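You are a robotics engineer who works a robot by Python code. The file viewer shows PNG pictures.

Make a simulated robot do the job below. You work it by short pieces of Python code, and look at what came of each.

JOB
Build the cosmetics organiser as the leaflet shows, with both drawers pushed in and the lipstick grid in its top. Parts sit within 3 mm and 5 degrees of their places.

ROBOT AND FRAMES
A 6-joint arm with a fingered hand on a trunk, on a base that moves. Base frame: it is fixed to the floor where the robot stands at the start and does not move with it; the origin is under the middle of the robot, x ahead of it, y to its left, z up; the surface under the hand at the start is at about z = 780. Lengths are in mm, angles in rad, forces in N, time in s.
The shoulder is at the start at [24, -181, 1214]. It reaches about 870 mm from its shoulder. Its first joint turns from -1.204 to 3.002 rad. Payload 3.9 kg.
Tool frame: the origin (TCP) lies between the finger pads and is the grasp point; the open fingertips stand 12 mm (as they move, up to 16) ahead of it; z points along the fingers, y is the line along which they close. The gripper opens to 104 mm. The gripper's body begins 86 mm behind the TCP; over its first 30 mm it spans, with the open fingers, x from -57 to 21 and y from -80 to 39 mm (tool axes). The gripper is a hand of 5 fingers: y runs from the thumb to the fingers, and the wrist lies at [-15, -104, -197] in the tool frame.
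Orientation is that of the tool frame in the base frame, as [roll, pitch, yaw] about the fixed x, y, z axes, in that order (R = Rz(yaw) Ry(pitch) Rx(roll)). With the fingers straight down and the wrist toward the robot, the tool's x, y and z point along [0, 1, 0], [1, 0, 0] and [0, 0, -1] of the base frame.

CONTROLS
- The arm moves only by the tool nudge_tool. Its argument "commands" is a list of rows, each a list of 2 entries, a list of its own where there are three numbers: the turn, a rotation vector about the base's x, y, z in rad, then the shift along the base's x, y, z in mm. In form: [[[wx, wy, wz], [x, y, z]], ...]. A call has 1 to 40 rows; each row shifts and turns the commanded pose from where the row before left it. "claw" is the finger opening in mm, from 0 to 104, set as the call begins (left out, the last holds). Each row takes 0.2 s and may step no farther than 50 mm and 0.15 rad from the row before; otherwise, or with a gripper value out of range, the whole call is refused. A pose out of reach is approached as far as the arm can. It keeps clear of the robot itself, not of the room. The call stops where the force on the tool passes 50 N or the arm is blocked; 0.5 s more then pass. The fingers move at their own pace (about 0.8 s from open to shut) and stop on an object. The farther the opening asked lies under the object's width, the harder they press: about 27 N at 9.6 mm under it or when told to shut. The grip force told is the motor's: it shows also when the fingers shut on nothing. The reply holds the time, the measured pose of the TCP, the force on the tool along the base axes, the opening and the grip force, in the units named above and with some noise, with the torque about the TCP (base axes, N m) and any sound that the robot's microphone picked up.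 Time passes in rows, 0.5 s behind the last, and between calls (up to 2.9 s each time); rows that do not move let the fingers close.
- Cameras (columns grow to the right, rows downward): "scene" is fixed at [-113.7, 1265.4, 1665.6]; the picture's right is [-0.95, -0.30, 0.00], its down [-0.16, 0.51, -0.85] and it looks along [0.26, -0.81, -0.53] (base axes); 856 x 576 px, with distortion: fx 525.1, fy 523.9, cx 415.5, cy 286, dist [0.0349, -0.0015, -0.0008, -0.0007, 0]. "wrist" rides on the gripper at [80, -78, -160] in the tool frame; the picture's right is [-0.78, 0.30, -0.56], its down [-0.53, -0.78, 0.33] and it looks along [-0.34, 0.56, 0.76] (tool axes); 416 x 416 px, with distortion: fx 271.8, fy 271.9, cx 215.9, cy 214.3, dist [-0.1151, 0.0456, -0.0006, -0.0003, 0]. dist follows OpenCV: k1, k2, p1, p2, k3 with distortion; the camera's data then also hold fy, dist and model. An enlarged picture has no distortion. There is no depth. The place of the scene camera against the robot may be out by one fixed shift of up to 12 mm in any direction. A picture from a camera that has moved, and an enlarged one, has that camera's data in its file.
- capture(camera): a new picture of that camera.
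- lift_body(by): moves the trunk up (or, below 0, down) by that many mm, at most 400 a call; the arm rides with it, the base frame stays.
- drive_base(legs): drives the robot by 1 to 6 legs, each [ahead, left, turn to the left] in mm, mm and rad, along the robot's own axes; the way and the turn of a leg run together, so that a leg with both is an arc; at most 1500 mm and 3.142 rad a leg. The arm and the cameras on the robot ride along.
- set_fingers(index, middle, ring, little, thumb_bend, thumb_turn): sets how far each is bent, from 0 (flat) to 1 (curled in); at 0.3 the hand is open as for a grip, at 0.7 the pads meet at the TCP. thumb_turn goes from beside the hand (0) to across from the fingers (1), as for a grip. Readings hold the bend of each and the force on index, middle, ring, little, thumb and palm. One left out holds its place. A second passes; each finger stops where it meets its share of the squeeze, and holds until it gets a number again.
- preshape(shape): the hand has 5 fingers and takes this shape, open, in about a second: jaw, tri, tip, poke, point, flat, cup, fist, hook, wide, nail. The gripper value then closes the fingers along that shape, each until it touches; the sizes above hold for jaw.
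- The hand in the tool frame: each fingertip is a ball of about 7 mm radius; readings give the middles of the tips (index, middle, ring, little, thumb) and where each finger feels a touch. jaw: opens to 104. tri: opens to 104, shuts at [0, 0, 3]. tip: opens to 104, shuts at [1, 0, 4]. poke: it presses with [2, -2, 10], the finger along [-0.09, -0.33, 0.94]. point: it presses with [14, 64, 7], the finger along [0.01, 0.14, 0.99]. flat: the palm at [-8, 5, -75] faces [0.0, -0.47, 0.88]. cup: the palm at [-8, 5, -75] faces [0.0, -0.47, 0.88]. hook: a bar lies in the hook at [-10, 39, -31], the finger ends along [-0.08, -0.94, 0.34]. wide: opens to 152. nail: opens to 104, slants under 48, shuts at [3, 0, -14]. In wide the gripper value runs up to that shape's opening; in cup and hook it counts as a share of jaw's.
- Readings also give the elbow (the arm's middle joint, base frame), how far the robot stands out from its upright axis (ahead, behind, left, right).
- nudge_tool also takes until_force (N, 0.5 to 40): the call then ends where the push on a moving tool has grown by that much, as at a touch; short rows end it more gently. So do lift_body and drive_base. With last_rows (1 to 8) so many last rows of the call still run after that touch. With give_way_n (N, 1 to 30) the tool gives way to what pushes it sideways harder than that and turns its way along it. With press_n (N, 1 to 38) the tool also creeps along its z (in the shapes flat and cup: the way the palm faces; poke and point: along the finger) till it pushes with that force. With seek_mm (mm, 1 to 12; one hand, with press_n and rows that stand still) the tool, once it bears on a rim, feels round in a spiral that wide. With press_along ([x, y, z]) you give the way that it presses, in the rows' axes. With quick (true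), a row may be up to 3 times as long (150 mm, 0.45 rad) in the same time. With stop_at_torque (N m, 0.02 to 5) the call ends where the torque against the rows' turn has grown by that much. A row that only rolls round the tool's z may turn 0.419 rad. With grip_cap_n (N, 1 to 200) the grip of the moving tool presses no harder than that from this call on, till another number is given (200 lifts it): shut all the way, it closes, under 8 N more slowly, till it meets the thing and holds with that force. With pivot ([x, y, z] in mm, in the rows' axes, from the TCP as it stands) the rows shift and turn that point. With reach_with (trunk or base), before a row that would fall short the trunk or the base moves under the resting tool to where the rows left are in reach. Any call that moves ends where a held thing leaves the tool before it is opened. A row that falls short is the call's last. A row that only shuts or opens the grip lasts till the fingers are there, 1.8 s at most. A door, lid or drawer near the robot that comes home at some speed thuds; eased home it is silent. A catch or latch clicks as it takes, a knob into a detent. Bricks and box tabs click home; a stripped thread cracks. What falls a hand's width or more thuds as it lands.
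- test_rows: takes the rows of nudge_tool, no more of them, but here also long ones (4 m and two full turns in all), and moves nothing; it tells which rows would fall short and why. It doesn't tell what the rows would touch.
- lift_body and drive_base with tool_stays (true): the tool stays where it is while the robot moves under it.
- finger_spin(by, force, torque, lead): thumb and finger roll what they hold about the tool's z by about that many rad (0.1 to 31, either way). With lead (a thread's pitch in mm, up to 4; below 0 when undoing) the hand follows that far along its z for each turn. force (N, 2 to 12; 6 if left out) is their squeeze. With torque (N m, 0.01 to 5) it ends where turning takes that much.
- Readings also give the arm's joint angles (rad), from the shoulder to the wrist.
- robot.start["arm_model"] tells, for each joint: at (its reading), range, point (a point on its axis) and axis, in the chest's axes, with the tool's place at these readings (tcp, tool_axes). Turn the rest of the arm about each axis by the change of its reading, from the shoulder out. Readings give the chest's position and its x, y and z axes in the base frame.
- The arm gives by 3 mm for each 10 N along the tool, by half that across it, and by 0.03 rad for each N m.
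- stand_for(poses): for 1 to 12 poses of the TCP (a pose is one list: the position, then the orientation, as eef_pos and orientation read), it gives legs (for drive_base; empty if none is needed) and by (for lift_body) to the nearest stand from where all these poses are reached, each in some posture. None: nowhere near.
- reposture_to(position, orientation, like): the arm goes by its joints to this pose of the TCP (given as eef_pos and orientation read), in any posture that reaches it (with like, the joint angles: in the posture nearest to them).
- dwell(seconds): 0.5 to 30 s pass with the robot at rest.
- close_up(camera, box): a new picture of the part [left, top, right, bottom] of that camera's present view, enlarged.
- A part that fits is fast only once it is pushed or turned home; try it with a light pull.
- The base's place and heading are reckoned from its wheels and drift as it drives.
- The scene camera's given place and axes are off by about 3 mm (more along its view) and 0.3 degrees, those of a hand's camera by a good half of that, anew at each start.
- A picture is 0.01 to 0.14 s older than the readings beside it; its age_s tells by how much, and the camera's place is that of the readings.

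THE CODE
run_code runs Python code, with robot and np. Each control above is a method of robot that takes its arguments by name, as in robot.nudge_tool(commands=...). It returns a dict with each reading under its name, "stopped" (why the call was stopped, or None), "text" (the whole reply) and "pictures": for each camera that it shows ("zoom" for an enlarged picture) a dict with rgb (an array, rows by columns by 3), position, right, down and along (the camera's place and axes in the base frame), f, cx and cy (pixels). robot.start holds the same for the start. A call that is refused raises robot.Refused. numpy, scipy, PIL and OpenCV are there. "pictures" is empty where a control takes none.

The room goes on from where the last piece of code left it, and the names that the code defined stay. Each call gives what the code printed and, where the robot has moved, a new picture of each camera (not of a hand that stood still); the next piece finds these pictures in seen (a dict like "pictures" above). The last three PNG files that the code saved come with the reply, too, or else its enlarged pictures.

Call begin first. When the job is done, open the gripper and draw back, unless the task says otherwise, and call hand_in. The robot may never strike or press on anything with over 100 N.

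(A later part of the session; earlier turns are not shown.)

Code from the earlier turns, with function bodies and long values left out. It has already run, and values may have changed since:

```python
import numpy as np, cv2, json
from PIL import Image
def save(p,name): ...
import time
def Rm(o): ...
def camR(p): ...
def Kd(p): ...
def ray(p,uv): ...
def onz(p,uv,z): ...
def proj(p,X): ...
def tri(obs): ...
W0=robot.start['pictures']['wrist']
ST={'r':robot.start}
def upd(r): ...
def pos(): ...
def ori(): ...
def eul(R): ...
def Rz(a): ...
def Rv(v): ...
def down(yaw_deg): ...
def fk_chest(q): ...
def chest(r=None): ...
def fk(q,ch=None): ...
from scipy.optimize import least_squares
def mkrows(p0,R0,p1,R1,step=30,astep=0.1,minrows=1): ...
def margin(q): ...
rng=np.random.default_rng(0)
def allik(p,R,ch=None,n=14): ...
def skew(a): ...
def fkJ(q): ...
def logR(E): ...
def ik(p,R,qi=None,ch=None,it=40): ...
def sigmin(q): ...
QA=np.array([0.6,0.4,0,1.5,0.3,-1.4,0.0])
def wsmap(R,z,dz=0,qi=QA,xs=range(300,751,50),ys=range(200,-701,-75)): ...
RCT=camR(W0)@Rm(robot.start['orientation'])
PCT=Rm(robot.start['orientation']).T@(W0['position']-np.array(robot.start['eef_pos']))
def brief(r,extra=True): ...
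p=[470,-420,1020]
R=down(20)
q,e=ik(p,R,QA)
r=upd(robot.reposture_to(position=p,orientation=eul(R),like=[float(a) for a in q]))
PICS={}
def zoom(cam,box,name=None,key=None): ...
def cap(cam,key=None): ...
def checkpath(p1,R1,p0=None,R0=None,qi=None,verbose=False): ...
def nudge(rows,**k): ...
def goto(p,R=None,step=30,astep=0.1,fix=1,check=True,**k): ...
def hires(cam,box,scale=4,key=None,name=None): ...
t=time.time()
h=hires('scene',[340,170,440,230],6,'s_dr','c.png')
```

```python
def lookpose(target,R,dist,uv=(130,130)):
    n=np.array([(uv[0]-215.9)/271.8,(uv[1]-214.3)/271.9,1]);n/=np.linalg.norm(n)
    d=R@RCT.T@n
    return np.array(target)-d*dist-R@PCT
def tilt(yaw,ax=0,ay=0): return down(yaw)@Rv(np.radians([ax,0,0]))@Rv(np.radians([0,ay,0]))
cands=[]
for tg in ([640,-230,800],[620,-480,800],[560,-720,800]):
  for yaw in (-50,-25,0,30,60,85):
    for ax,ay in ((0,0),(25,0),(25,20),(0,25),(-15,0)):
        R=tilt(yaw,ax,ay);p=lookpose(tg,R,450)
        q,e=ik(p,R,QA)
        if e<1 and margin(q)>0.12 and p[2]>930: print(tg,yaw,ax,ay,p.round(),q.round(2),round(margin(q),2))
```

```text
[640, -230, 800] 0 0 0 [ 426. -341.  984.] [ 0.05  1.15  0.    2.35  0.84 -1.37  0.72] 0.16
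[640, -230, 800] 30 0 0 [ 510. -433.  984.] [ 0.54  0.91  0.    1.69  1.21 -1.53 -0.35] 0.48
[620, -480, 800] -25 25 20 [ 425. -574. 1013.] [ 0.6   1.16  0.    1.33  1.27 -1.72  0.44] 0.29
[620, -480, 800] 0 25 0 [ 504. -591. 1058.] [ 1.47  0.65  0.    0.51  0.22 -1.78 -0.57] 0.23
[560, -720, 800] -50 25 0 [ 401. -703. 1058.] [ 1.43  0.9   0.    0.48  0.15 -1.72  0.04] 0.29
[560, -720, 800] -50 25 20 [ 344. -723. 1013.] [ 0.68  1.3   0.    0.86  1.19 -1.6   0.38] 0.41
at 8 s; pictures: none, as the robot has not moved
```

```python
def findviews(tg,n=250,dist=(300,450),zmin=950,yaws=(-60,110),uvr=((90,170),(90,200)),mmin=0.15,axr=(-25,35),ayr=(-25,35)):
    out=[]
    for k in range(n):
        yaw=rng.uniform(*yaws);ax=rng.uniform(*axr);ay=rng.uniform(*ayr);d=rng.uniform(*dist);uv=(rng.uniform(*uvr[0]),rng.uniform(*uvr[1]))
        R=tilt(yaw,ax,ay);p=lookpose(tg,R,d,uv)
        if p[2]<zmin: continue
        q,e=ik(p,R,QA,it=20)
        if e<1 and margin(q)>mmin and sigmin(q)>40 and q[5]<-0.3: out.append((round(yaw),round(ax),round(ay),round(d),p,R,q))
    return sorted(out,key=lambda a:a[0])
V={}
for nm,tg in (('rack',[650,-230,810]),('d1',[630,-480,800]),('d2',[560,-720,800])):
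    V[nm]=findviews(tg,500)
    print(nm)
    for i,v in enumerate(V[nm]):
        if i%max(1,len(V[nm])//14)==0: print(i,v[:4],v[4].round(),v[6].round(2),'cam',(v[4]+v[5]@PCT).round())
```

```text
rack
0 (-27, 24, 28, 393) [ 478. -343.  950.] [ 0.36  0.83  0.    1.94  1.03 -1.64  1.07] cam [ 479. -349. 1143.]
2 (-25, 1, -15, 349) [ 516. -238.  962.] [ 0.61 -0.25  0.    1.76 -0.71 -1.75  0.08] cam [ 499. -100. 1096.]
4 (-5, -6, -23, 405) [ 435. -305.  979.] [ 0.35 -0.05  0.    2.27 -0.44 -1.77 -0.31] cam [ 360. -163. 1085.]
6 (1, 20, 34, 413) [ 507. -365.  968.] [ 0.65  0.74  0.    1.54  1.21 -1.76  0.44] cam [ 498. -387. 1160.]
8 (4, 27, -17, 301) [ 602. -304.  951.] [ 1.03  0.04  0.    1.04 -0.2  -1.79 -0.33] cam [ 584. -183. 1100.]
10 (10, 1, 7, 402) [ 512. -411.  951.] [ 0.43  0.85  0.    1.77  1.01 -1.45  0.07] cam [ 431. -364. 1119.]
12 (11, 2, -24, 369) [ 518. -283.  976.] [ 0.55 -0.03  0.    1.97 -0.25 -1.77 -0.48] cam [ 420. -161. 1090.]
14 (14, 8, -9, 365) [ 610. -304. 1001.] [ 0.92  0.16  0.    1.45  0.16 -1.8  -0.33] cam [ 531. -218. 1155.]
16 (14, 11, 17, 448) [ 515. -418.  997.] [ 0.77  0.75  0.    1.48  1.09 -1.82 -0.02] cam [ 469. -399. 1184.]
18 (15, 8, 5, 365) [ 590. -331.  974.] [ 0.86  0.35  0.    1.44  0.54 -1.79 -0.18] cam [ 523. -281. 1148.]
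20 (20, 35, -24, 356) [ 642. -291. 1019.] [ 1.31 -0.04  0.    0.67 -0.3  -1.73 -0.64] cam [ 596. -161. 1155.]
22 (24, 18, -6, 352) [ 625. -318.  985.] [ 1.09  0.17  0.    1.09  0.2  -1.8  -0.52] cam [ 562. -241. 1150.]
24 (32, 12, -8, 373) [ 546. -394.  954.] [ 0.73  0.49  0.    1.57  0.62 -1.81 -0.56] cam [ 456. -331. 1112.]
26 (52, -3, -14, 405) [ 623. -373. 1020.] [ 0.96  0.5   0.    1.34  0.88 -1.68 -0.92] cam [ 481. -367. 1151.]
28 (54, -3, -22, 445) [ 535. -371. 1026.] [ 0.56  0.81  0.    1.9   1.12 -1.52 -0.7 ] cam [ 379. -358. 1138.]
30 (56, 27, -17, 374) [ 659. -364. 1016.] [ 1.29  0.18  0.    0.77  0.13 -1.71 -1.25] cam [ 551. -303. 1164.]
32 (58, -20, -8, 403) [ 603. -404.  969.] [ 0.87  0.69  0.    1.11  1.4  -1.52 -1.16] cam [ 454. -453. 1081.]
34 (64, 2, -20, 373) [ 625. -371.  981.] [ 0.91  0.47  0.    1.32  0.86 -1.66 -1.2 ] cam [ 476. -378. 1105.]
36 (68, -2, -22, 404) [ 565. -393.  963.] [ 0.65  0.71  0.    1.57  1.19 -1.55 -1.16] cam [ 413. -416. 1078.]
38 (73, 9, -20, 447) [ 663. -374. 1076.] [ 1.35  0.35  0.    0.85  0.61 -1.8  -1.49] cam [ 522. -389. 1207.]
d1
0 (-53, -8, -18, 388) [ 497. -399.  987.] [ 0.65  0.13  0.    1.66 -0.69 -1.84  0.45] cam [ 543. -251. 1101.]
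2 (-45, 27, 28, 438) [ 488. -521. 1021.] [ 0.63  1.05  0.    1.47  1.15 -1.68  0.98] cam [ 497. -533. 1214.]
4 (-39, 22, -24, 325) [ 548. -462.  959.] [ 1.02  0.3   0.    0.97 -0.27 -1.81  0.14] cam [ 611. -337. 1092.]
6 (-37, 15, 8, 395) [ 515. -531.  999.] [ 0.79  0.77  0.    1.38  0.6  -1.78  0.53] cam [ 527. -469. 1181.]
8 (-30, 27, 6, 384) [ 546. -516.  999.] [ 1.2   0.57  0.    0.79  0.3  -1.81  0.17] cam [ 586. -465. 1181.]
10 (-22, -12, -24, 376) [ 481. -452.  968.] [ 0.33  0.47  0.    1.98 -0.18 -1.58  0.24] cam [ 442. -289. 1064.]
12 (-21, 6, -21, 394) [ 529. -423.  993.] [ 0.74  0.3   0.    1.62 -0.2  -1.84 -0.01] cam [ 519. -277. 1119.]
14 (-19, 10, 21, 408) [ 480. -581.  969.] [ 0.56  1.08  0.    1.27  1.24 -1.41  0.23] cam [ 445. -551. 1157.]
16 (-16, 3, -24, 367) [ 443. -511.  954.] [ 0.22  0.87  0.    1.96  0.34 -1.61  0.31] cam [ 414. -361. 1071.]
18 (-12, 18, 6, 398) [ 471. -545.  980.] [ 0.67  0.92  0.    1.41  0.9  -1.74  0.14] cam [ 463. -479. 1161.]
20 (-4, 9, -16, 384) [ 556. -498. 1009.] [ 0.85  0.55  0.    1.42  0.27 -1.72 -0.22] cam [ 510. -374. 1149.]
22 (12, 11, -11, 392) [ 514. -609.  993.] [ 0.91  0.82  0.    1.12  0.69 -1.6  -0.64] cam [ 445. -512. 1145.]
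24 (13, -1, 2, 415) [ 504. -582.  990.] [ 0.67  1.03  0.    1.26  1.22 -1.43 -0.45] cam [ 410. -528. 1149.]
26 (25, 4, -15, 334) [ 599. -562.  967.] [ 1.02  0.65  0.    0.93  0.65 -1.41 -0.9 ] cam [ 489. -481. 1103.]
28 (37, -2, -23, 383) [ 515. -611.  959.] [ 0.49  1.09  0.    1.31  1.32 -1.16 -1.04] cam [ 369. -551. 1071.]
30 (48, 21, -19, 393) [ 578. -551. 1014.] [ 1.18  0.58  0.    0.89  0.47 -1.71 -1.34] cam [ 466. -487. 1157.]
d2
0 (-57, 6, -19, 397) [ 500. -590.  976.] [ 0.87  0.57  0.    1.13 -0.16 -1.72  0.45] cam [ 573. -469. 1108.]
1 (-50, 18, -15, 373) [ 426. -680.  991.] [ 0.95  0.83  0.    0.94  0.2  -1.71  0.16] cam [ 497. -580. 1140.]
2 (-2, 11, -25, 394) [ 485. -698. 1014.] [ 0.9   0.88  0.    1.06  0.47 -1.45 -0.6 ] cam [ 438. -557. 1137.]
at 8 s; pictures: none, as the robot has not moved
```

```python
seq=[('rack',10),('rack',0),('rack',4),('rack',28),('rack',36),('d1',28),('d1',24),('d2',2),('d2',1),('d1',2),('d1',12)]
CAL=[]
for nm,i in seq:
    v=V[nm][i]
    ok,q,mm=checkpath(v[4],v[5])
    print(nm,i,ok,round(mm,2))
    if not ok or mm<0.03: continue
    r=goto(v[4],v[5],fix=0);r=upd(robot.dwell(seconds=0.5));brief(r,False)
    h=hires('wrist',[4,4,300,400],3,'cal_%s%d'%(nm,i));CAL.append(h)
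def sheet(ps,name,w=520,cols=3):
    ims=[cv2.resize(p['rgb'],(w,int(w*p['rgb'].shape[0]/p['rgb'].shape[1])),interpolation=cv2.INTER_AREA) for p in ps]
    hh=max(i.shape[0] for i in ims);rows=(len(ims)+cols-1)//cols
    c=np.zeros((hh*rows,w*cols,3),np.uint8)
    for k,im in enumerate(ims): c[k//cols*hh:k//cols*hh+im.shape[0],k%cols*w:k%cols*w+w]=im
    Image.fromarray(c).save(name)
sheet(CAL[:6],'a.png',420);sheet(CAL[6:],'b.png',420)
```

```text
rack 10 True 0.56
t 10.0 pos [ 512.6 -407.4  951.2] ori [-178.8   -6.9   99.8] F [0.6, 0.3, -0.3] M [0.0, 0.02, 0.0] gap 103.6 gf 0.0 stop None
rack 0 True 0.37
t 13.1 pos [ 477.  -347.5  948.9] ori [-153.1  -25.6   50.1] F [0.8, -0.4, -0.1] M [0.02, 0.02, 0.0] gap 103.6 gf 0.0 stop None
rack 4 True 0.03
t 16.6 pos [ 436.6 -305.2  979.2] ori [173.5  23.1  82.6] F [0.1, 0.1, 0.5] M [0.02, -0.01, -0.02] gap 103.6 gf 0.1 stop None
rack 28 True 0.21
t 19.8 pos [ 534.3 -370.6 1025.8] ori [177.   22.1 143.1] F [0.6, -0.1, 0.5] M [0.0, -0.01, -0.01] gap 103.6 gf 0.0 stop None
rack 36 True 0.45
t 22.1 pos [ 566.3 -393.9  962.4] ori [178.   21.4 156.8] F [-0.1, -0.4, 0.4] M [-0.01, -0.01, 0.02] gap 103.6 gf 0.1 stop None
d1 28 True 0.49
t 25.1 pos [ 512.9 -612.4  961.5] ori [178.1  23.3 126.9] F [-0.4, 0.7, -0.2] M [0.04, 0.0, 0.0] gap 103.6 gf 0.1 stop None
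d1 24 True 0.58
t 27.5 pos [ 505.5 -580.7  987.1] ori [178.5  -2.3 102.7] F [0.4, 0.3, 0.1] M [-0.03, -0.05, -0.01] gap 103.6 gf 0.0 stop None
d2 2 True 0.52
t 29.7 pos [ 485.8 -698.6 1015.2] ori [-167.9   24.5   92.7] F [0.0, -0.2, 1.0] M [-0.02, -0.01, -0.01] gap 103.6 gf 0.0 stop None
d2 1 True 0.3
t 32.3 pos [ 425.4 -679.8  989.6] ori [-161.    14.9   44.9] F [-1.1, 0.2, 0.2] M [-0.02, 0.01, -0.03] gap 103.6 gf 0.1 stop None
d1 2 True 0.16
t 35.0 pos [ 487.4 -520.2 1022.2] ori [-149.7  -24.7   31.5] F [0.0, -0.6, -0.7] M [0.03, -0.01, -0.05] gap 103.6 gf 0.0 stop None
d1 12 True 0.08
t 38.4 pos [ 529.6 -424.3  993.2] ori [-173.6   21.5   71. ] F [-0.5, -1.2, -0.2] M [0.01, -0.03, 0.01] gap 103.6 gf 0.0 stop None
at 38 s; pictures: scene, wrist, a.png, b.png
```

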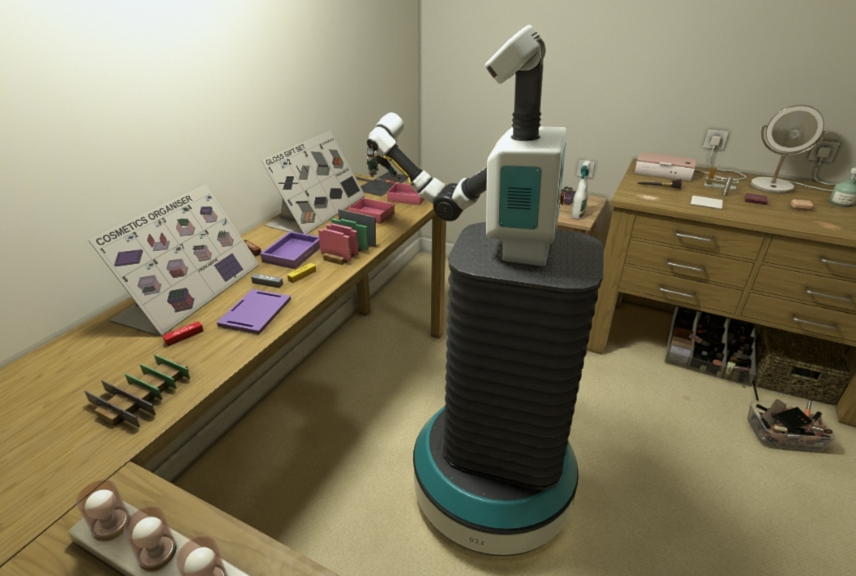

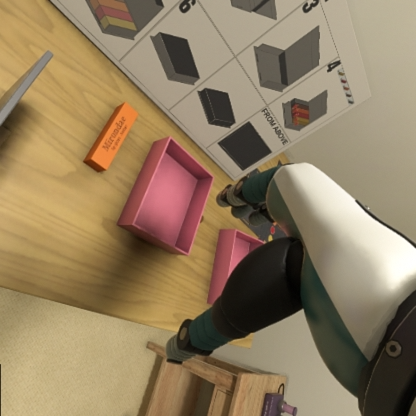

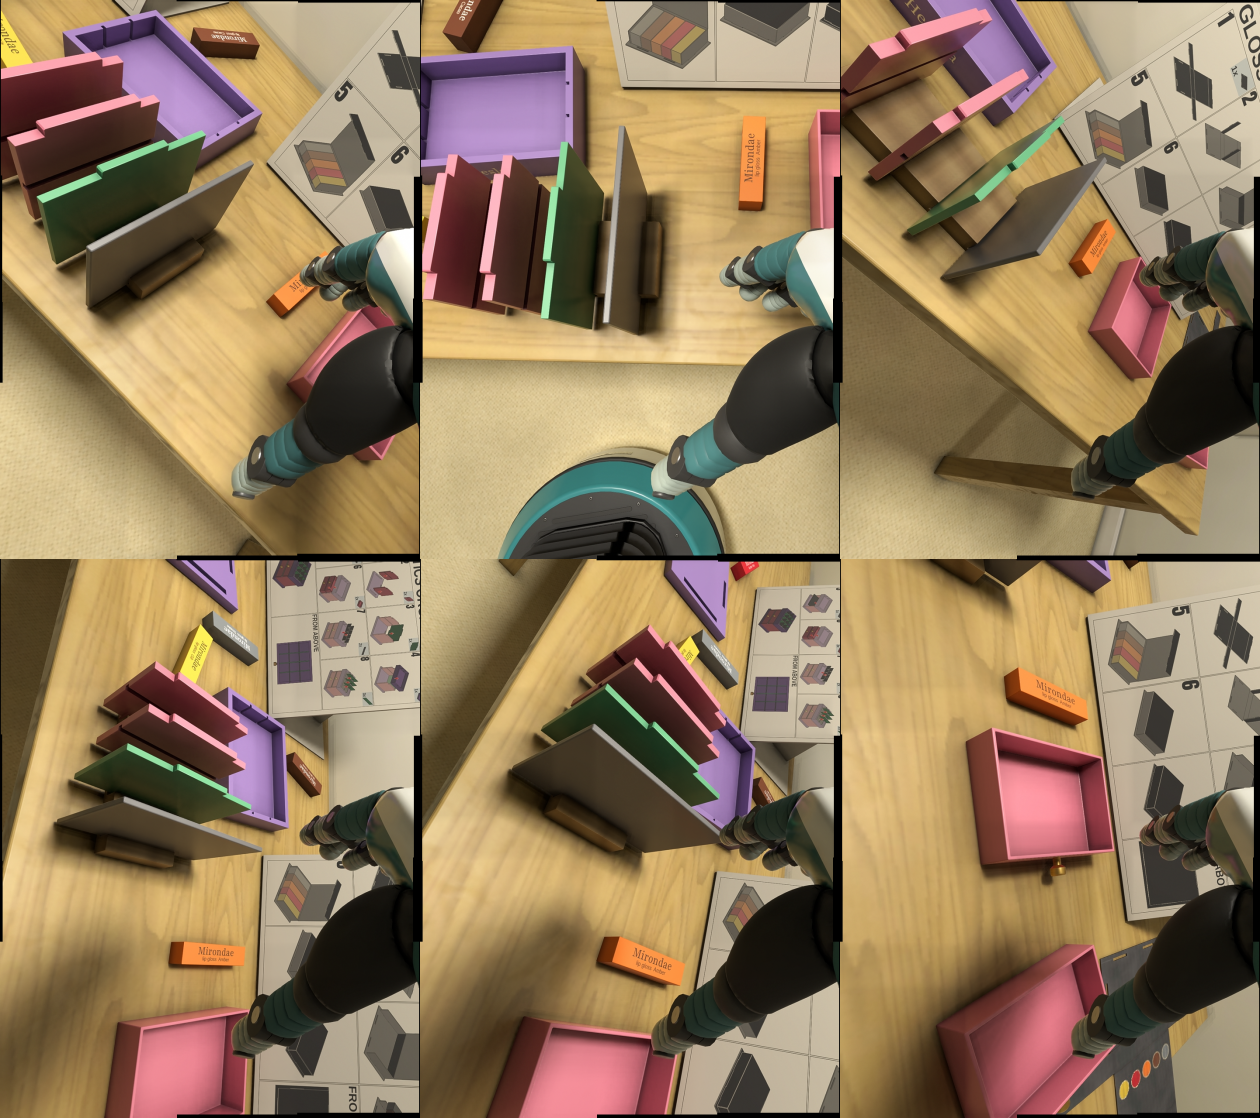

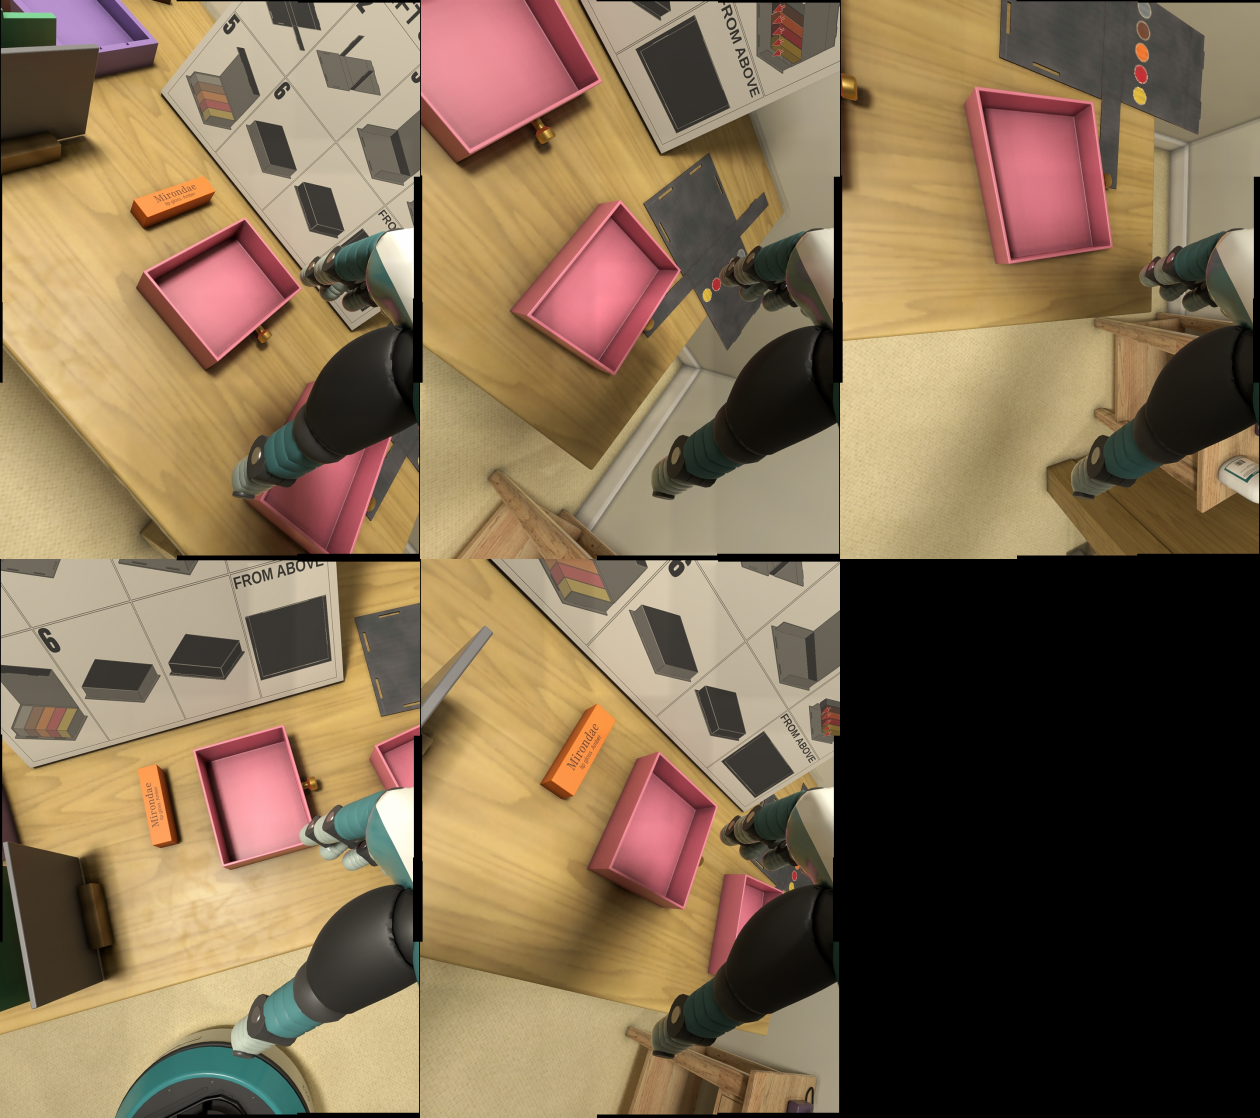

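```python
for h in CAL:
    print((h['R'].T@(h['position']-h['tcp'])).round(2), np.degrees(logR((camR(h)@h['R'])@RCT.T)).round(3))
HANDPOLY=np.array([(210,190),(270,155),(315,155),(420,245),(420,420),(330,420),(300,320),(230,352),(165,370),(158,335),(205,295),(232,255),(240,232),(212,218)],float)
def handmask(h):
    K,d=Kd(W0);n=cv2.undistortPoints(HANDPOLY[:,None],K,d)[:,0]
    m=np.full(h['rgb'].shape[:2],255,np.uint8)
    cv2.fillPoly(m,[np.int32(n*h['f']+[h['cx'],h['cy']])],0)
    m[h['rgb'].sum(2)==0]=0
    return cv2.erode(m,np.ones((15,15),np.uint8))
sift=cv2.SIFT_create(4000,contrastThreshold=0.02)
FE=[]
for h in CAL:
    k,d=sift.detectAndCompute(cv2.cvtColor(h['rgb'],cv2.COLOR_RGB2GRAY),handmask(h));FE.append((np.array([a.pt for a in k]),d))
print([len(f[0]) for f in FE])
bf=cv2.BFMatcher()
def rays(p,uv):
    n=np.c_[(uv[:,0]-p['cx'])/p['f'],(uv[:,1]-p['cy'])/p['f'],np.ones(len(uv))];v=n@camR(p);return v/np.linalg.norm(v,axis=1,keepdims=True)
MT=[]
for i in range(len(CAL)):
    for j in range(i+1,len(CAL)):
        m=[a for a,b in bf.knnMatch(FE[i][1],FE[j][1],k=2) if a.distance<0.7*b.distance]
        if len(m)<8: continue
        a=FE[i][0][[x.queryIdx for x in m]];b=FE[j][0][[x.trainIdx for x in m]]
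        va,vb=rays(CAL[i],a),rays(CAL[j],b);n=np.cross(va,vb);nn=np.linalg.norm(n,axis=1);d=n@(CAL[j]['position']-CAL[i]['position'])/nn
        ok=(np.abs(d)<6)&(nn>0.08)
        if ok.sum()>=8: MT.append((i,j,a[ok],b[ok]));print(i,j,len(m),ok.sum(),np.median(d[ok]).round(2),d[ok].std().round(2))
```

```text
[  78.5   -77.61 -159.83] [0.034 0.202 0.033]
[  81.98  -77.11 -159.3 ] [-0.073  0.053 -0.02 ]
[  81.7   -77.51 -159.59] [0.042 0.094 0.02 ]
[  79.16  -76.47 -158.71] [-0.013  0.142  0.126]
[  79.3   -76.06 -158.57] [-0.083  0.166  0.143]
[  82.13  -76.6  -157.31] [0.153 0.124 0.055]
[  79.13  -76.36 -157.95] [0.023 0.044 0.09 ]
[  81.71  -77.12 -159.5 ] [ 0.079  0.156 -0.006]
[  80.18  -76.42 -159.53] [-0.169  0.053  0.088]
[  82.6   -76.93 -159.78] [0.088 0.101 0.144]
[  83.02  -76.74 -160.  ] [-0.102  0.033  0.063]
[1477, 3439, 1391, 1469, 1322, 649, 1105, 1307, 2790, 2730, 1684]
0 1 152 35 0.03 1.5
0 2 85 54 -0.94 0.7
0 3 156 47 -1.12 1.77
0 4 72 31 -0.52 1.14
0 5 99 65 -0.47 0.67
0 6 201 161 0.15 1.0
0 9 101 43 -0.7 1.52
0 10 62 8 -0.47 0.51
1 2 43 17 -0.56 0.42
1 3 74 45 0.06 0.88
1 4 67 34 -1.66 1.12
1 5 45 23 -0.64 1.39
1 6 60 38 -0.58 1.19
1 9 1056 680 -1.38 0.31
1 10 70 45 -0.18 0.78
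2 3 50 16 0.1 0.39
2 4 43 8 -1.02 0.81
2 5 122 83 -1.45 0.46
2 6 147 115 -2.28 0.46
2 7 46 10 -1.03 0.24
2 9 57 19 -1.18 0.38
2 10 101 65 -0.49 0.51
3 4 229 158 -1.5 1.35
3 5 63 23 -1.5 0.97
3 6 88 39 -1.9 1.38
3 7 62 16 -1.42 1.0
3 9 138 40 -0.7 0.81
3 10 110 39 0.28 0.86
4 5 46 21 0.13 1.19
4 6 74 47 -1.52 0.58
4 9 87 37 -0.9 1.15
4 10 55 19 -1.6 0.27
5 6 155 132 -1.46 1.32
5 7 61 21 -0.63 0.84
5 8 30 12 -0.77 1.49
5 9 53 37 0.42 0.71
5 10 57 27 -0.7 0.74
6 7 76 12 0.48 1.72
6 9 122 94 2.03 1.0
6 10 74 48 -1.09 1.72
7 8 88 26 -0.33 1.33
7 9 34 25 0.63 0.99
7 10 101 74 -2.16 0.82
8 10 50 43 -2.13 0.28
9 10 147 109 -1.15 0.95
at 38 s; pictures: none, as the robot has not moved
```

```python
def poses(x,mode,per=None):
    out=[]
    for k,h in enumerate(CAL):
        if mode=='cam': Rc=camR(h).T;pc=h['position']
        else: Rc=h['R']@RCT.T;pc=h['tcp']+h['R']@np.array([80,-78,-160.])
        pc=pc+Rc@x[:3];Rc=Rc@Rv(x[3:6]/1000)
        if per is not None: pc=pc+per[k,:3];Rc=Rv(per[k,3:]/1000)@Rc
        out.append((pc,Rc))
    return out
def nrm(h,uv,s=1):
    n=np.c_[(uv[:,0]-h['cx'])/h['f']/s,(uv[:,1]-h['cy'])/h['f']/s,np.ones(len(uv))];return n/np.linalg.norm(n,axis=1,keepdims=True)
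MS=[]
for i,j,a,b in MT:
    s=rng.permutation(len(a))[:60];MS.append((i,j,a[s],b[s]))
def res(x,mode,per=None):
    P=poses(x,mode,per);o=[];s=1+(x[6]/1000 if len(x)>6 else 0)
    for i,j,a,b in MS:
        va=nrm(CAL[i],a,s)@P[i][1].T;vb=nrm(CAL[j],b,s)@P[j][1].T;n=np.cross(va,vb);o.append(n@(P[j][0]-P[i][0])/np.linalg.norm(n,axis=1))
    return np.concatenate(o)
for mode in('cam','tcp'):
  for n in (6,7):
    s=least_squares(lambda x:res(x,mode),np.zeros(n),loss='cauchy',f_scale=0.4);print(mode,s.x,np.median(np.abs(s.fun)))
N=len(CAL)
for mode in('cam','tcp'):
    s=least_squares(lambda x:np.r_[res(x[:6],mode,x[6:].reshape(N,6)),0.15*x[6:]*np.tile([1,1,1,.5,.5,.5],N)],np.zeros(6+6*N),loss='cauchy',f_scale=0.3);print(mode,s.x[:6],np.median(np.abs(s.fun)));print(s.x[6:].reshape(N,6))
```

```text
cam [ 1.275 -1.225 -0.972 -3.682 -3.117  1.892] 0.8109718045645862
cam [ 0.832 -0.251  0.541 -1.422 -2.624  2.03  -2.668] 0.8256933334384845
tcp [ 1.903  1.715 -0.71   4.728 -6.737 -3.239] 0.7407168278088645
tcp [ 1.486  2.266  0.748  6.074 -6.145 -3.172 -2.796] 0.7132545687250313
cam [47.589 27.851 57.344  2.443 -2.814 -1.539] 0.00039837051270442687
[[ -10.171    0.561   32.3      0.002    0.      -0.003]
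 [   0.362  -28.346   35.812    0.      -0.       0.001]
 [  77.288 -186.084   26.687   -0.002   -0.       0.002]
 [   0.224  -39.956  -24.692   -0.002    0.005    0.001]
 [ -39.115   -0.322   37.186   -0.001   -0.001   -0.001]
 [  23.403  173.41    42.168    0.001   -0.001   -0.001]
 [   3.445  166.028    0.365    0.001   -0.006    0.001]
 [  -4.469  207.487  -21.339   -0.001   -0.001    0.002]
 [   0.593  219.37    -7.387    0.001   -0.004    0.002]
 [  -3.07   140.269  -37.839   -0.001    0.004    0.002]
 [ -60.414  -70.133    0.018    0.002    0.003   -0.006]]
tcp [50.    25.404 59.122  2.244 -3.833 -1.341] 0.00044365123287149236
[[ -12.903    0.992   33.717    0.003    0.005   -0.002]
 [   0.322  -23.011   39.561    0.      -0.005   -0.006]
 [  75.044 -182.658   26.598    0.001   -0.001   -0.001]
 [  -0.042  -40.613  -24.405   -0.002    0.004    0.001]
 [ -38.914   -0.604   37.31    -0.002   -0.       0.   ]
 [  21.146  174.47    40.055    0.      -0.001   -0.002]
 [   1.992  167.155    0.034    0.      -0.01     0.001]
 [  -7.192  210.753  -20.781    0.001    0.002   -0.001]
 [   0.388  222.83    -5.813    0.001   -0.002    0.002]
 [  -1.255  145.391  -33.39    -0.       0.007    0.007]
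 [ -60.921  -64.787    0.51    -0.003   -0.      -0.   ]]
at 38 s; pictures: none, as the robot has not moved
```

```python
def resa(x,mode,per=None):
    P=poses(x,mode,per);o=[];s=1+(x[6]/1000 if len(x)>6 else 0)
    for i,j,a,b in MS:
        va=nrm(CAL[i],a,s)@P[i][1].T;vb=nrm(CAL[j],b,s)@P[j][1].T;t=P[j][0]-P[i][0];t=t/np.linalg.norm(t)
        na=np.cross(t,va);nb=np.cross(t,vb);e=np.einsum('ij,ij->i',na,vb)/np.sqrt((na**2).sum(1)+(nb**2).sum(1))
        o.append(e*815)
    return np.concatenate(o)
def rob(e,c): return np.sign(e)*c*np.sqrt(np.log1p((e/c)**2))
for mode in('cam','tcp'):
    s=least_squares(lambda x:np.r_[rob(resa(x[:7],mode,x[7:].reshape(N,6)),0.5)/0.4,x[7:]*np.tile([1,1,1,.5,.5,.5],N),x[:7]/5],np.zeros(7+6*N))
    e=resa(s.x[:7],mode,s.x[7:].reshape(N,6));print(mode,s.x[:7],np.median(np.abs(e)),'rms per',s.x[7:].reshape(N,6).std(0));print(s.x[7:].reshape(N,6).round(1))
for k in range(5):
    r=robot.capture(camera='wrist');p=r['pictures']['wrist'];print(r.get('eef_pos'),r.get('orientation'),p['position'],p['along'],r.get('joint angles'))
for k in range(4):
    r=upd(robot.dwell(seconds=0.5));p=robot.capture(camera='wrist')['pictures']['wrist'];print(r.get('eef_pos'),r.get('orientation'),p['position'],p['along'],r.get('joint angles'),r['chest position'])
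```

```text
cam [ 0.783  0.229 -0.758  0.226 -2.348  0.461  1.288] 0.13240335090293387 rms per [0.351 0.451 0.465 0.624 0.523 0.729]
[[ 0.7  0.8  0.1 -1.2  0.3 -1. ]
 [-0.2 -0.1 -0.6  0.7 -0.5 -0.5]
 [-0.7 -0.   0.   0.1  0.8  0.4]
 [-0.2  0.2 -0.4  0.   0.4  0.2]
 [-0.  -0.8  0.3 -1.  -0.8 -0.5]
 [ 0.2 -0.5  0.2  0.6 -0.6  0.3]
 [-0.1  0.7  1.   1.  -0.5  0.4]
 [-0.  -0.2  0.2  0.2 -0.   1.4]
 [ 0.   0.3 -0.3  0.1  0.4  0.1]
 [ 0.5 -0.4 -0.7 -0.3 -0.5 -0.6]
 [-0.3  0.   0.1  0.3  0.5 -1.4]]
tcp [ 0.618  0.321 -1.25   0.424 -4.096 -0.055  1.616] 0.13703231079486325 rms per [0.572 0.575 0.633 1.197 0.981 1.307]
[[-0.1 -1.3  0.8 -0.2  1.5 -1.3]
 [-0.2  0.3  0.2  0.5 -2.  -2. ]
 [-1.  -0.4  0.4  0.2  0.6 -1. ]
 [ 0.6  0.1  0.1 -1.   0.5  0.6]
 [ 0.4  0.2  0.6 -1.4 -0.8  1.4]
 [-0.   0.8 -1.4 -0.1  0.9 -1.7]
 [ 0.3 -0.1 -0.1  0.  -1.1  0.2]
 [-0.9  0.4  0.   2.   0.6 -0.4]
 [-0.1 -0.5 -1.  -2.9 -0.4  2.5]
 [ 1.  -0.1  0.2  0.8  0.6  1. ]
 [-0.   0.7  0.2 -0.2 -0.7 -0.2]]
None None [ 519.5 -274.2 1118.7] [ 0.245 -0.73  -0.638] None
None None [ 519.5 -274.2 1118.7] [ 0.245 -0.73  -0.638] None
None None [ 519.5 -274.2 1118.7] [ 0.245 -0.73  -0.638] None
None None [ 519.5 -274.2 1118.7] [ 0.245 -0.73  -0.638] None
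None None [ 519.5 -274.2 1118.7] [ 0.245 -0.73  -0.638] None
[529.6, -424.3, 993.3] [-3.03, 0.375, 1.239] [ 519.5 -274.3 1118.8] [ 0.245 -0.73  -0.638] [0.738, 0.293, 0.0, 1.632, -0.208, -1.845, -0.01] [-14.7, -3.7, 1214.8]
[529.6, -424.4, 993.3] [-3.03, 0.375, 1.239] [ 519.5 -274.3 1118.8] [ 0.245 -0.73  -0.638] [0.738, 0.293, 0.0, 1.632, -0.208, -1.845, -0.01] [-14.7, -3.7, 1214.8]
[529.6, -424.4, 993.3] [-3.03, 0.375, 1.239] [ 519.5 -274.3 1118.8] [ 0.245 -0.73  -0.638] [0.738, 0.293, 0.0, 1.632, -0.208, -1.845, -0.01] [-14.7, -3.7, 1214.8]
[529.6, -424.4, 993.3] [-3.03, 0.375, 1.239] [ 519.5 -274.3 1118.8] [ 0.245 -0.73  -0.638] [0.738, 0.293, 0.0, 1.632, -0.208, -1.845, -0.01] [-14.7, -3.7, 1214.8]
at 40 s; pictures: scene, wrist
```

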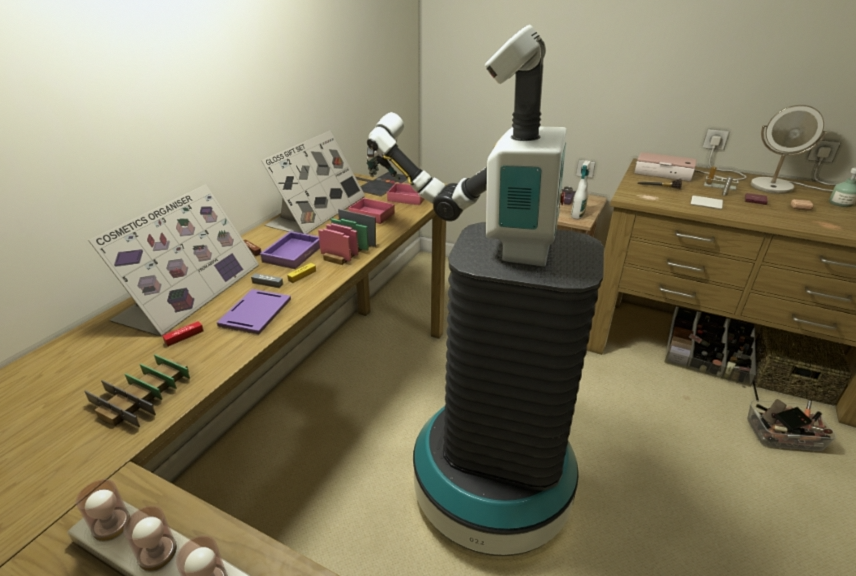

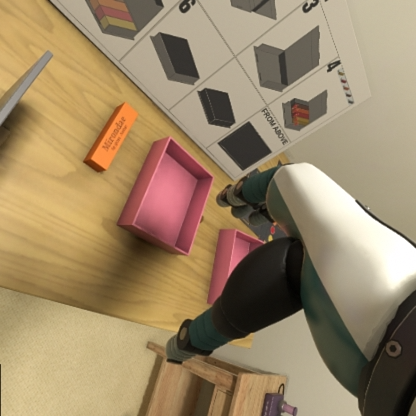

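```python
XC=np.array([0.78,0.23,-0.76,0.2,-2.35,0.46]);FS=1.0013
def corr(h):
    if h.get('corr'): return h
    Rc=camR(h).T;h['position']=h['position']+Rc@XC[:3];Rc=Rc@Rv(XC[3:]/1000);h['right'],h['down'],h['along']=Rc.T;h['f']=h['f']*FS;h['corr']=True;return h
for h in CAL+[PICS['w1h']]: corr(h)
def show(h,name,box=None,scale=1,grid=50,img=None):
    im=(h['rgb'] if img is None else img)
    l,t,r,b=box or (0,0,im.shape[1],im.shape[0]);l=max(l,0);t=max(t,0)
    c=np.ascontiguousarray(im[t:b,l:r]).copy()
    if scale!=1: c=cv2.resize(c,None,fx=scale,fy=scale,interpolation=cv2.INTER_CUBIC)
    if grid:
        for x in range((l//grid+1)*grid,r,grid):
            X=int((x-l+0.5)*scale);cv2.line(c,(X,0),(X,8),(0,255,255),1);cv2.putText(c,str(x),(X-12,20),0,0.35,(0,255,255),1)
        for y in range((t//grid+1)*grid,b,grid):
            Y=int((y-t+0.5)*scale);cv2.line(c,(0,Y),(8,Y),(0,255,255),1);cv2.putText(c,str(y),(10,Y+4),0,0.35,(0,255,255),1)
    Image.fromarray(c).save(name)
show(PICS['cal_rack0'],'a.png',(0,0,900,900));show(PICS['cal_rack4'],'b.png',(0,0,900,900));show(PICS['cal_d124'],'c.png',(100,300,900,1000))
```

```text
at 40 s; pictures: a.png, b.png, c.png
```

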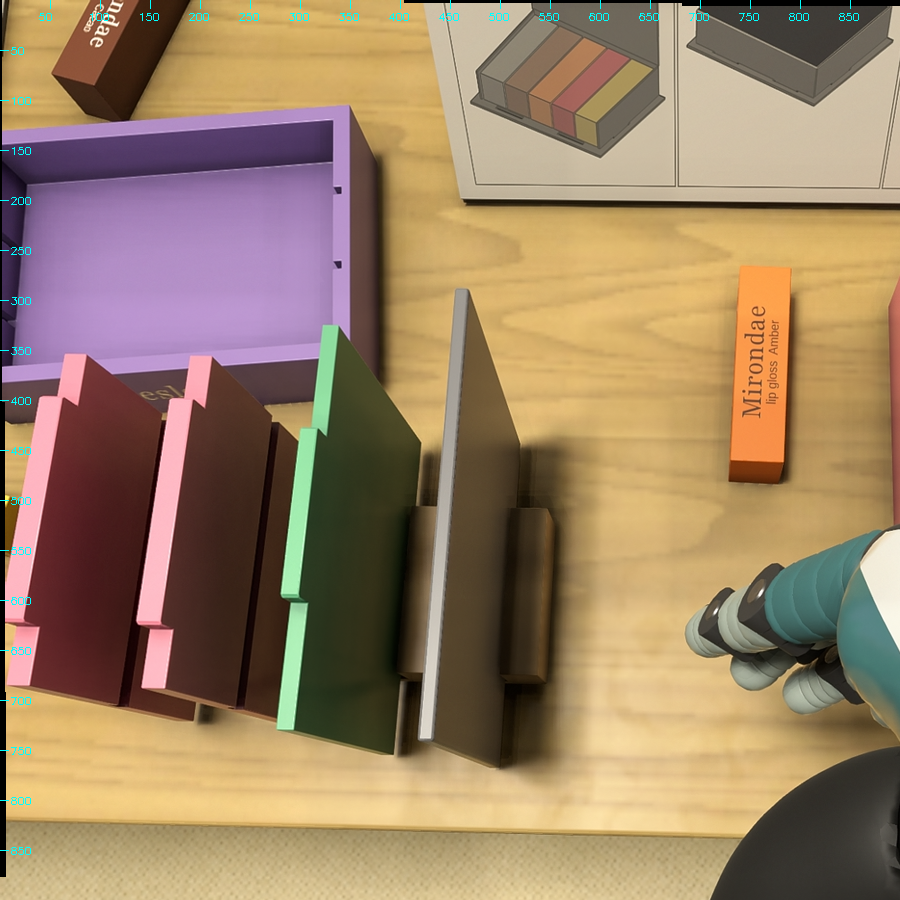

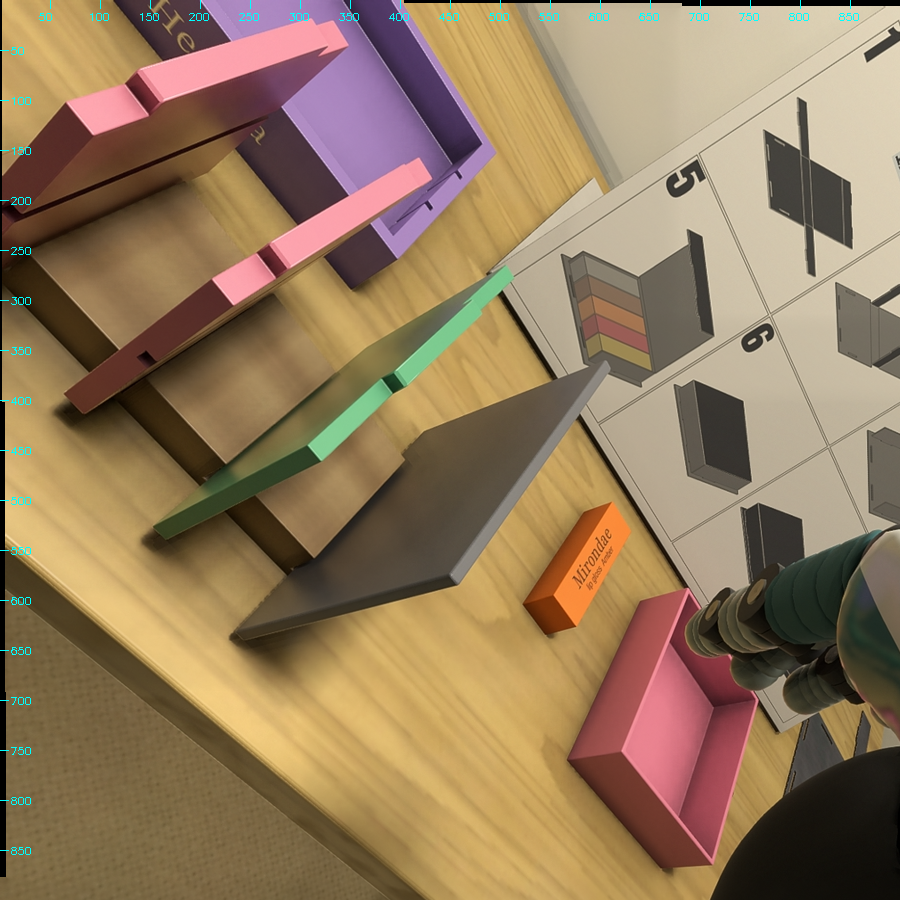

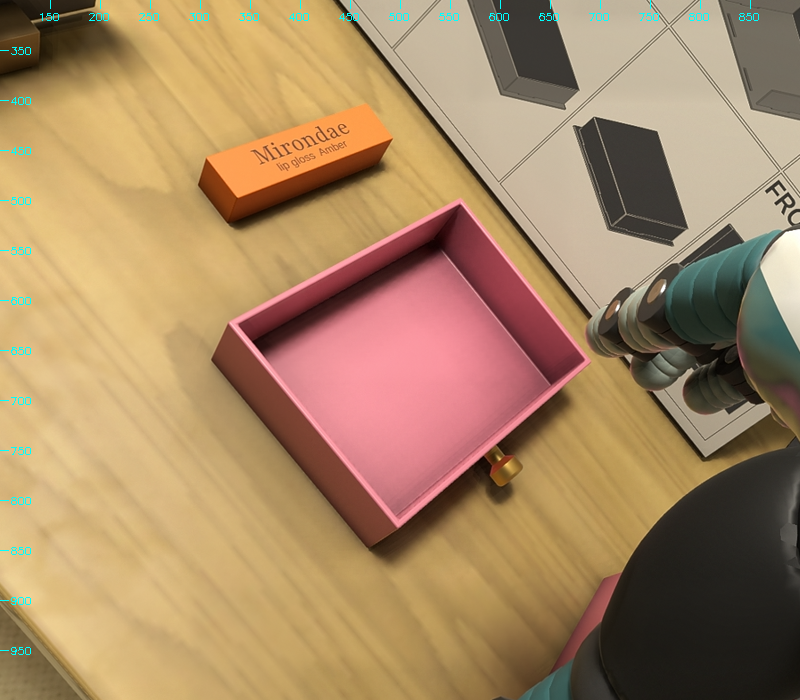

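```python
A_,B_,C_,D_=PICS['w1h'],PICS['cal_rack0'],PICS['cal_rack4'],PICS['cal_d124']
def T(n,*o):
    X,e=tri(o);print(n,X.round(1),np.round(e,1));return X
T('P1 sh -x -y',(A_,(105,254)),(B_,(31,686)),(C_,(93,136)))
T('P1 sh +x -y',(A_,(549,238)),(B_,(86,354)),(C_,(348,43)))
T('P2 sh -x -y',(A_,(209,419)),(B_,(166,689)),(C_,(232,305)))
T('P2 sh -x +y',(A_,(195,390)),(B_,(142,688)),(C_,(213,281)))
T('P2 sh +x -y',(A_,(631,370)),(B_,(212,356)),(C_,(431,178)))
T('P2 bot -x -y',(A_,(176,629)),(C_,(83,414)))
T('P2 tab -x -y',(A_,(299,391)),(B_,(161,622)),(C_,(288,267)))
T('P2 tab +x -y',(A_,(576,358)),(B_,(192,399)))
T('P2 groove top',(A_,(195,527)),(C_,(157,360)))
T('G sh -x -y',(A_,(254,591)),(B_,(294,731)),(C_,(320,461)))
T('G sh -x +y',(A_,(244,570)),(B_,(277,730)),(C_,(308,447)))
T('G sh +x -y',(A_,(744,491)),(B_,(338,325)),(C_,(514,275)))
T('G bot -x -y',(A_,(211,774)),(B_,(394,755)),(C_,(165,540)))
T('G tab -x -y',(A_,(433,540)),(B_,(299,597)),(C_,(405,383)))
T('G tab +x -y',(A_,(632,497)),(B_,(317,429)))
T('S top -x -y',(A_,(370,752)),(B_,(432,741)),(C_,(458,584)))
T('S top +x -y',(A_,(868,603)),(B_,(468,289)),(C_,(610,368)))
T('S bot -x -y',(A_,(278,926)),(B_,(498,767)),(C_,(240,643)))
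X=T('tray top +x -y',(A_,(924,451)),(B_,(350,105)),(C_,(495,152)))
T('tray top -x -y',(B_,(349,360)),(C_,(395,260)))
T('tray bot -x -y',(C_,(356,290)),(B_,(378,400)))
for uv in((371,93),(661,77),(406,110),(657,94),(493,95),(579,90)): print(onz(A_,uv,X[2]))
X=T('dr top -x +y',(C_,(622,752)),(D_,(331,622)))
T('dr bot -x +y',(C_,(568,760)),(D_,(312,659)))
for uv in((331,622),(560,500),(691,662),(498,827)): print(onz(D_,uv,X[2]))
```

```text
P1 sh -x -y [ 556.8 -143.1  881.3] [1.4 0.8 0.7]
P1 sh +x -y [ 675.7 -163.9  881.1] [1.5 0.6 0.9]
P2 sh -x -y [ 549.2 -187.1  880.9] [1.1 0.5 0.6]
P2 sh -x +y [ 550.5 -180.2  881.8] [0.7 0.5 0.2]
P2 sh +x -y [ 667.8 -208.4  880.8] [1.1 0.6 0.6]
P2 bot -x -y [ 548.9 -187.5  792. ] [0.7 0.7]
P2 tab -x -y [ 569.8 -190.5  887.1] [1.3 0.7 0.7]
P2 tab +x -y [ 654.8 -198.8  877.8] [0.1 0.1]
P2 groove top [ 549.3 -187.5  839.8] [0.7 0.7]
G sh -x -y [ 528.6 -228.2  881.1] [1.  0.4 0.7]
G sh -x +y [ 529.7 -223.2  881.5] [0.7 0.5 0.3]
G sh +x -y [ 672.7 -253.8  881.2] [1.2 0.5 1. ]
G bot -x -y [ 528.8 -228.5  791.4] [0.9 0.4 0.5]
G tab -x -y [ 571.5 -235.6  887.5] [1.3 0.5 1.2]
G tab +x -y [ 632.7 -244.2  883.6] [0.5 0.5]
S top -x -y [ 516.  -277.4  897. ] [1.  0.3 0.8]
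S top +x -y [ 667.3 -304.4  896.9] [0.8 0.5 0.5]
S bot -x -y [ 517.3 -271.2  782.7] [0.6 0.9 0.4]
tray top +x -y [ 839.3 -242.8  812. ] [1.3 0.7 0.8]
tray top -x -y [ 705.6 -232.2  813.2] [0.1 0.1]
tray bot -x -y [ 702.4 -233.5  785. ] [0.9 0.9]
[720.131 -53.222 812.038]
[850.868 -63.949 812.038]
[728.01  -61.202 812.038]
[842.182 -70.756 812.038]
[767.007 -60.628 812.038]
[806.26  -63.922 812.038]
dr top -x +y [ 573.2 -463.4  817.4] [0.2 0.2]
dr bot -x +y [ 572.9 -463.   778.5] [0.7 0.7]
[ 572.944 -463.476  817.4  ]
[ 712.661 -489.355  817.4  ]
[ 693.661 -598.438  817.4  ]
[ 552.277 -572.208  817.4  ]
at 40 s; pictures: none, as the robot has not moved
```

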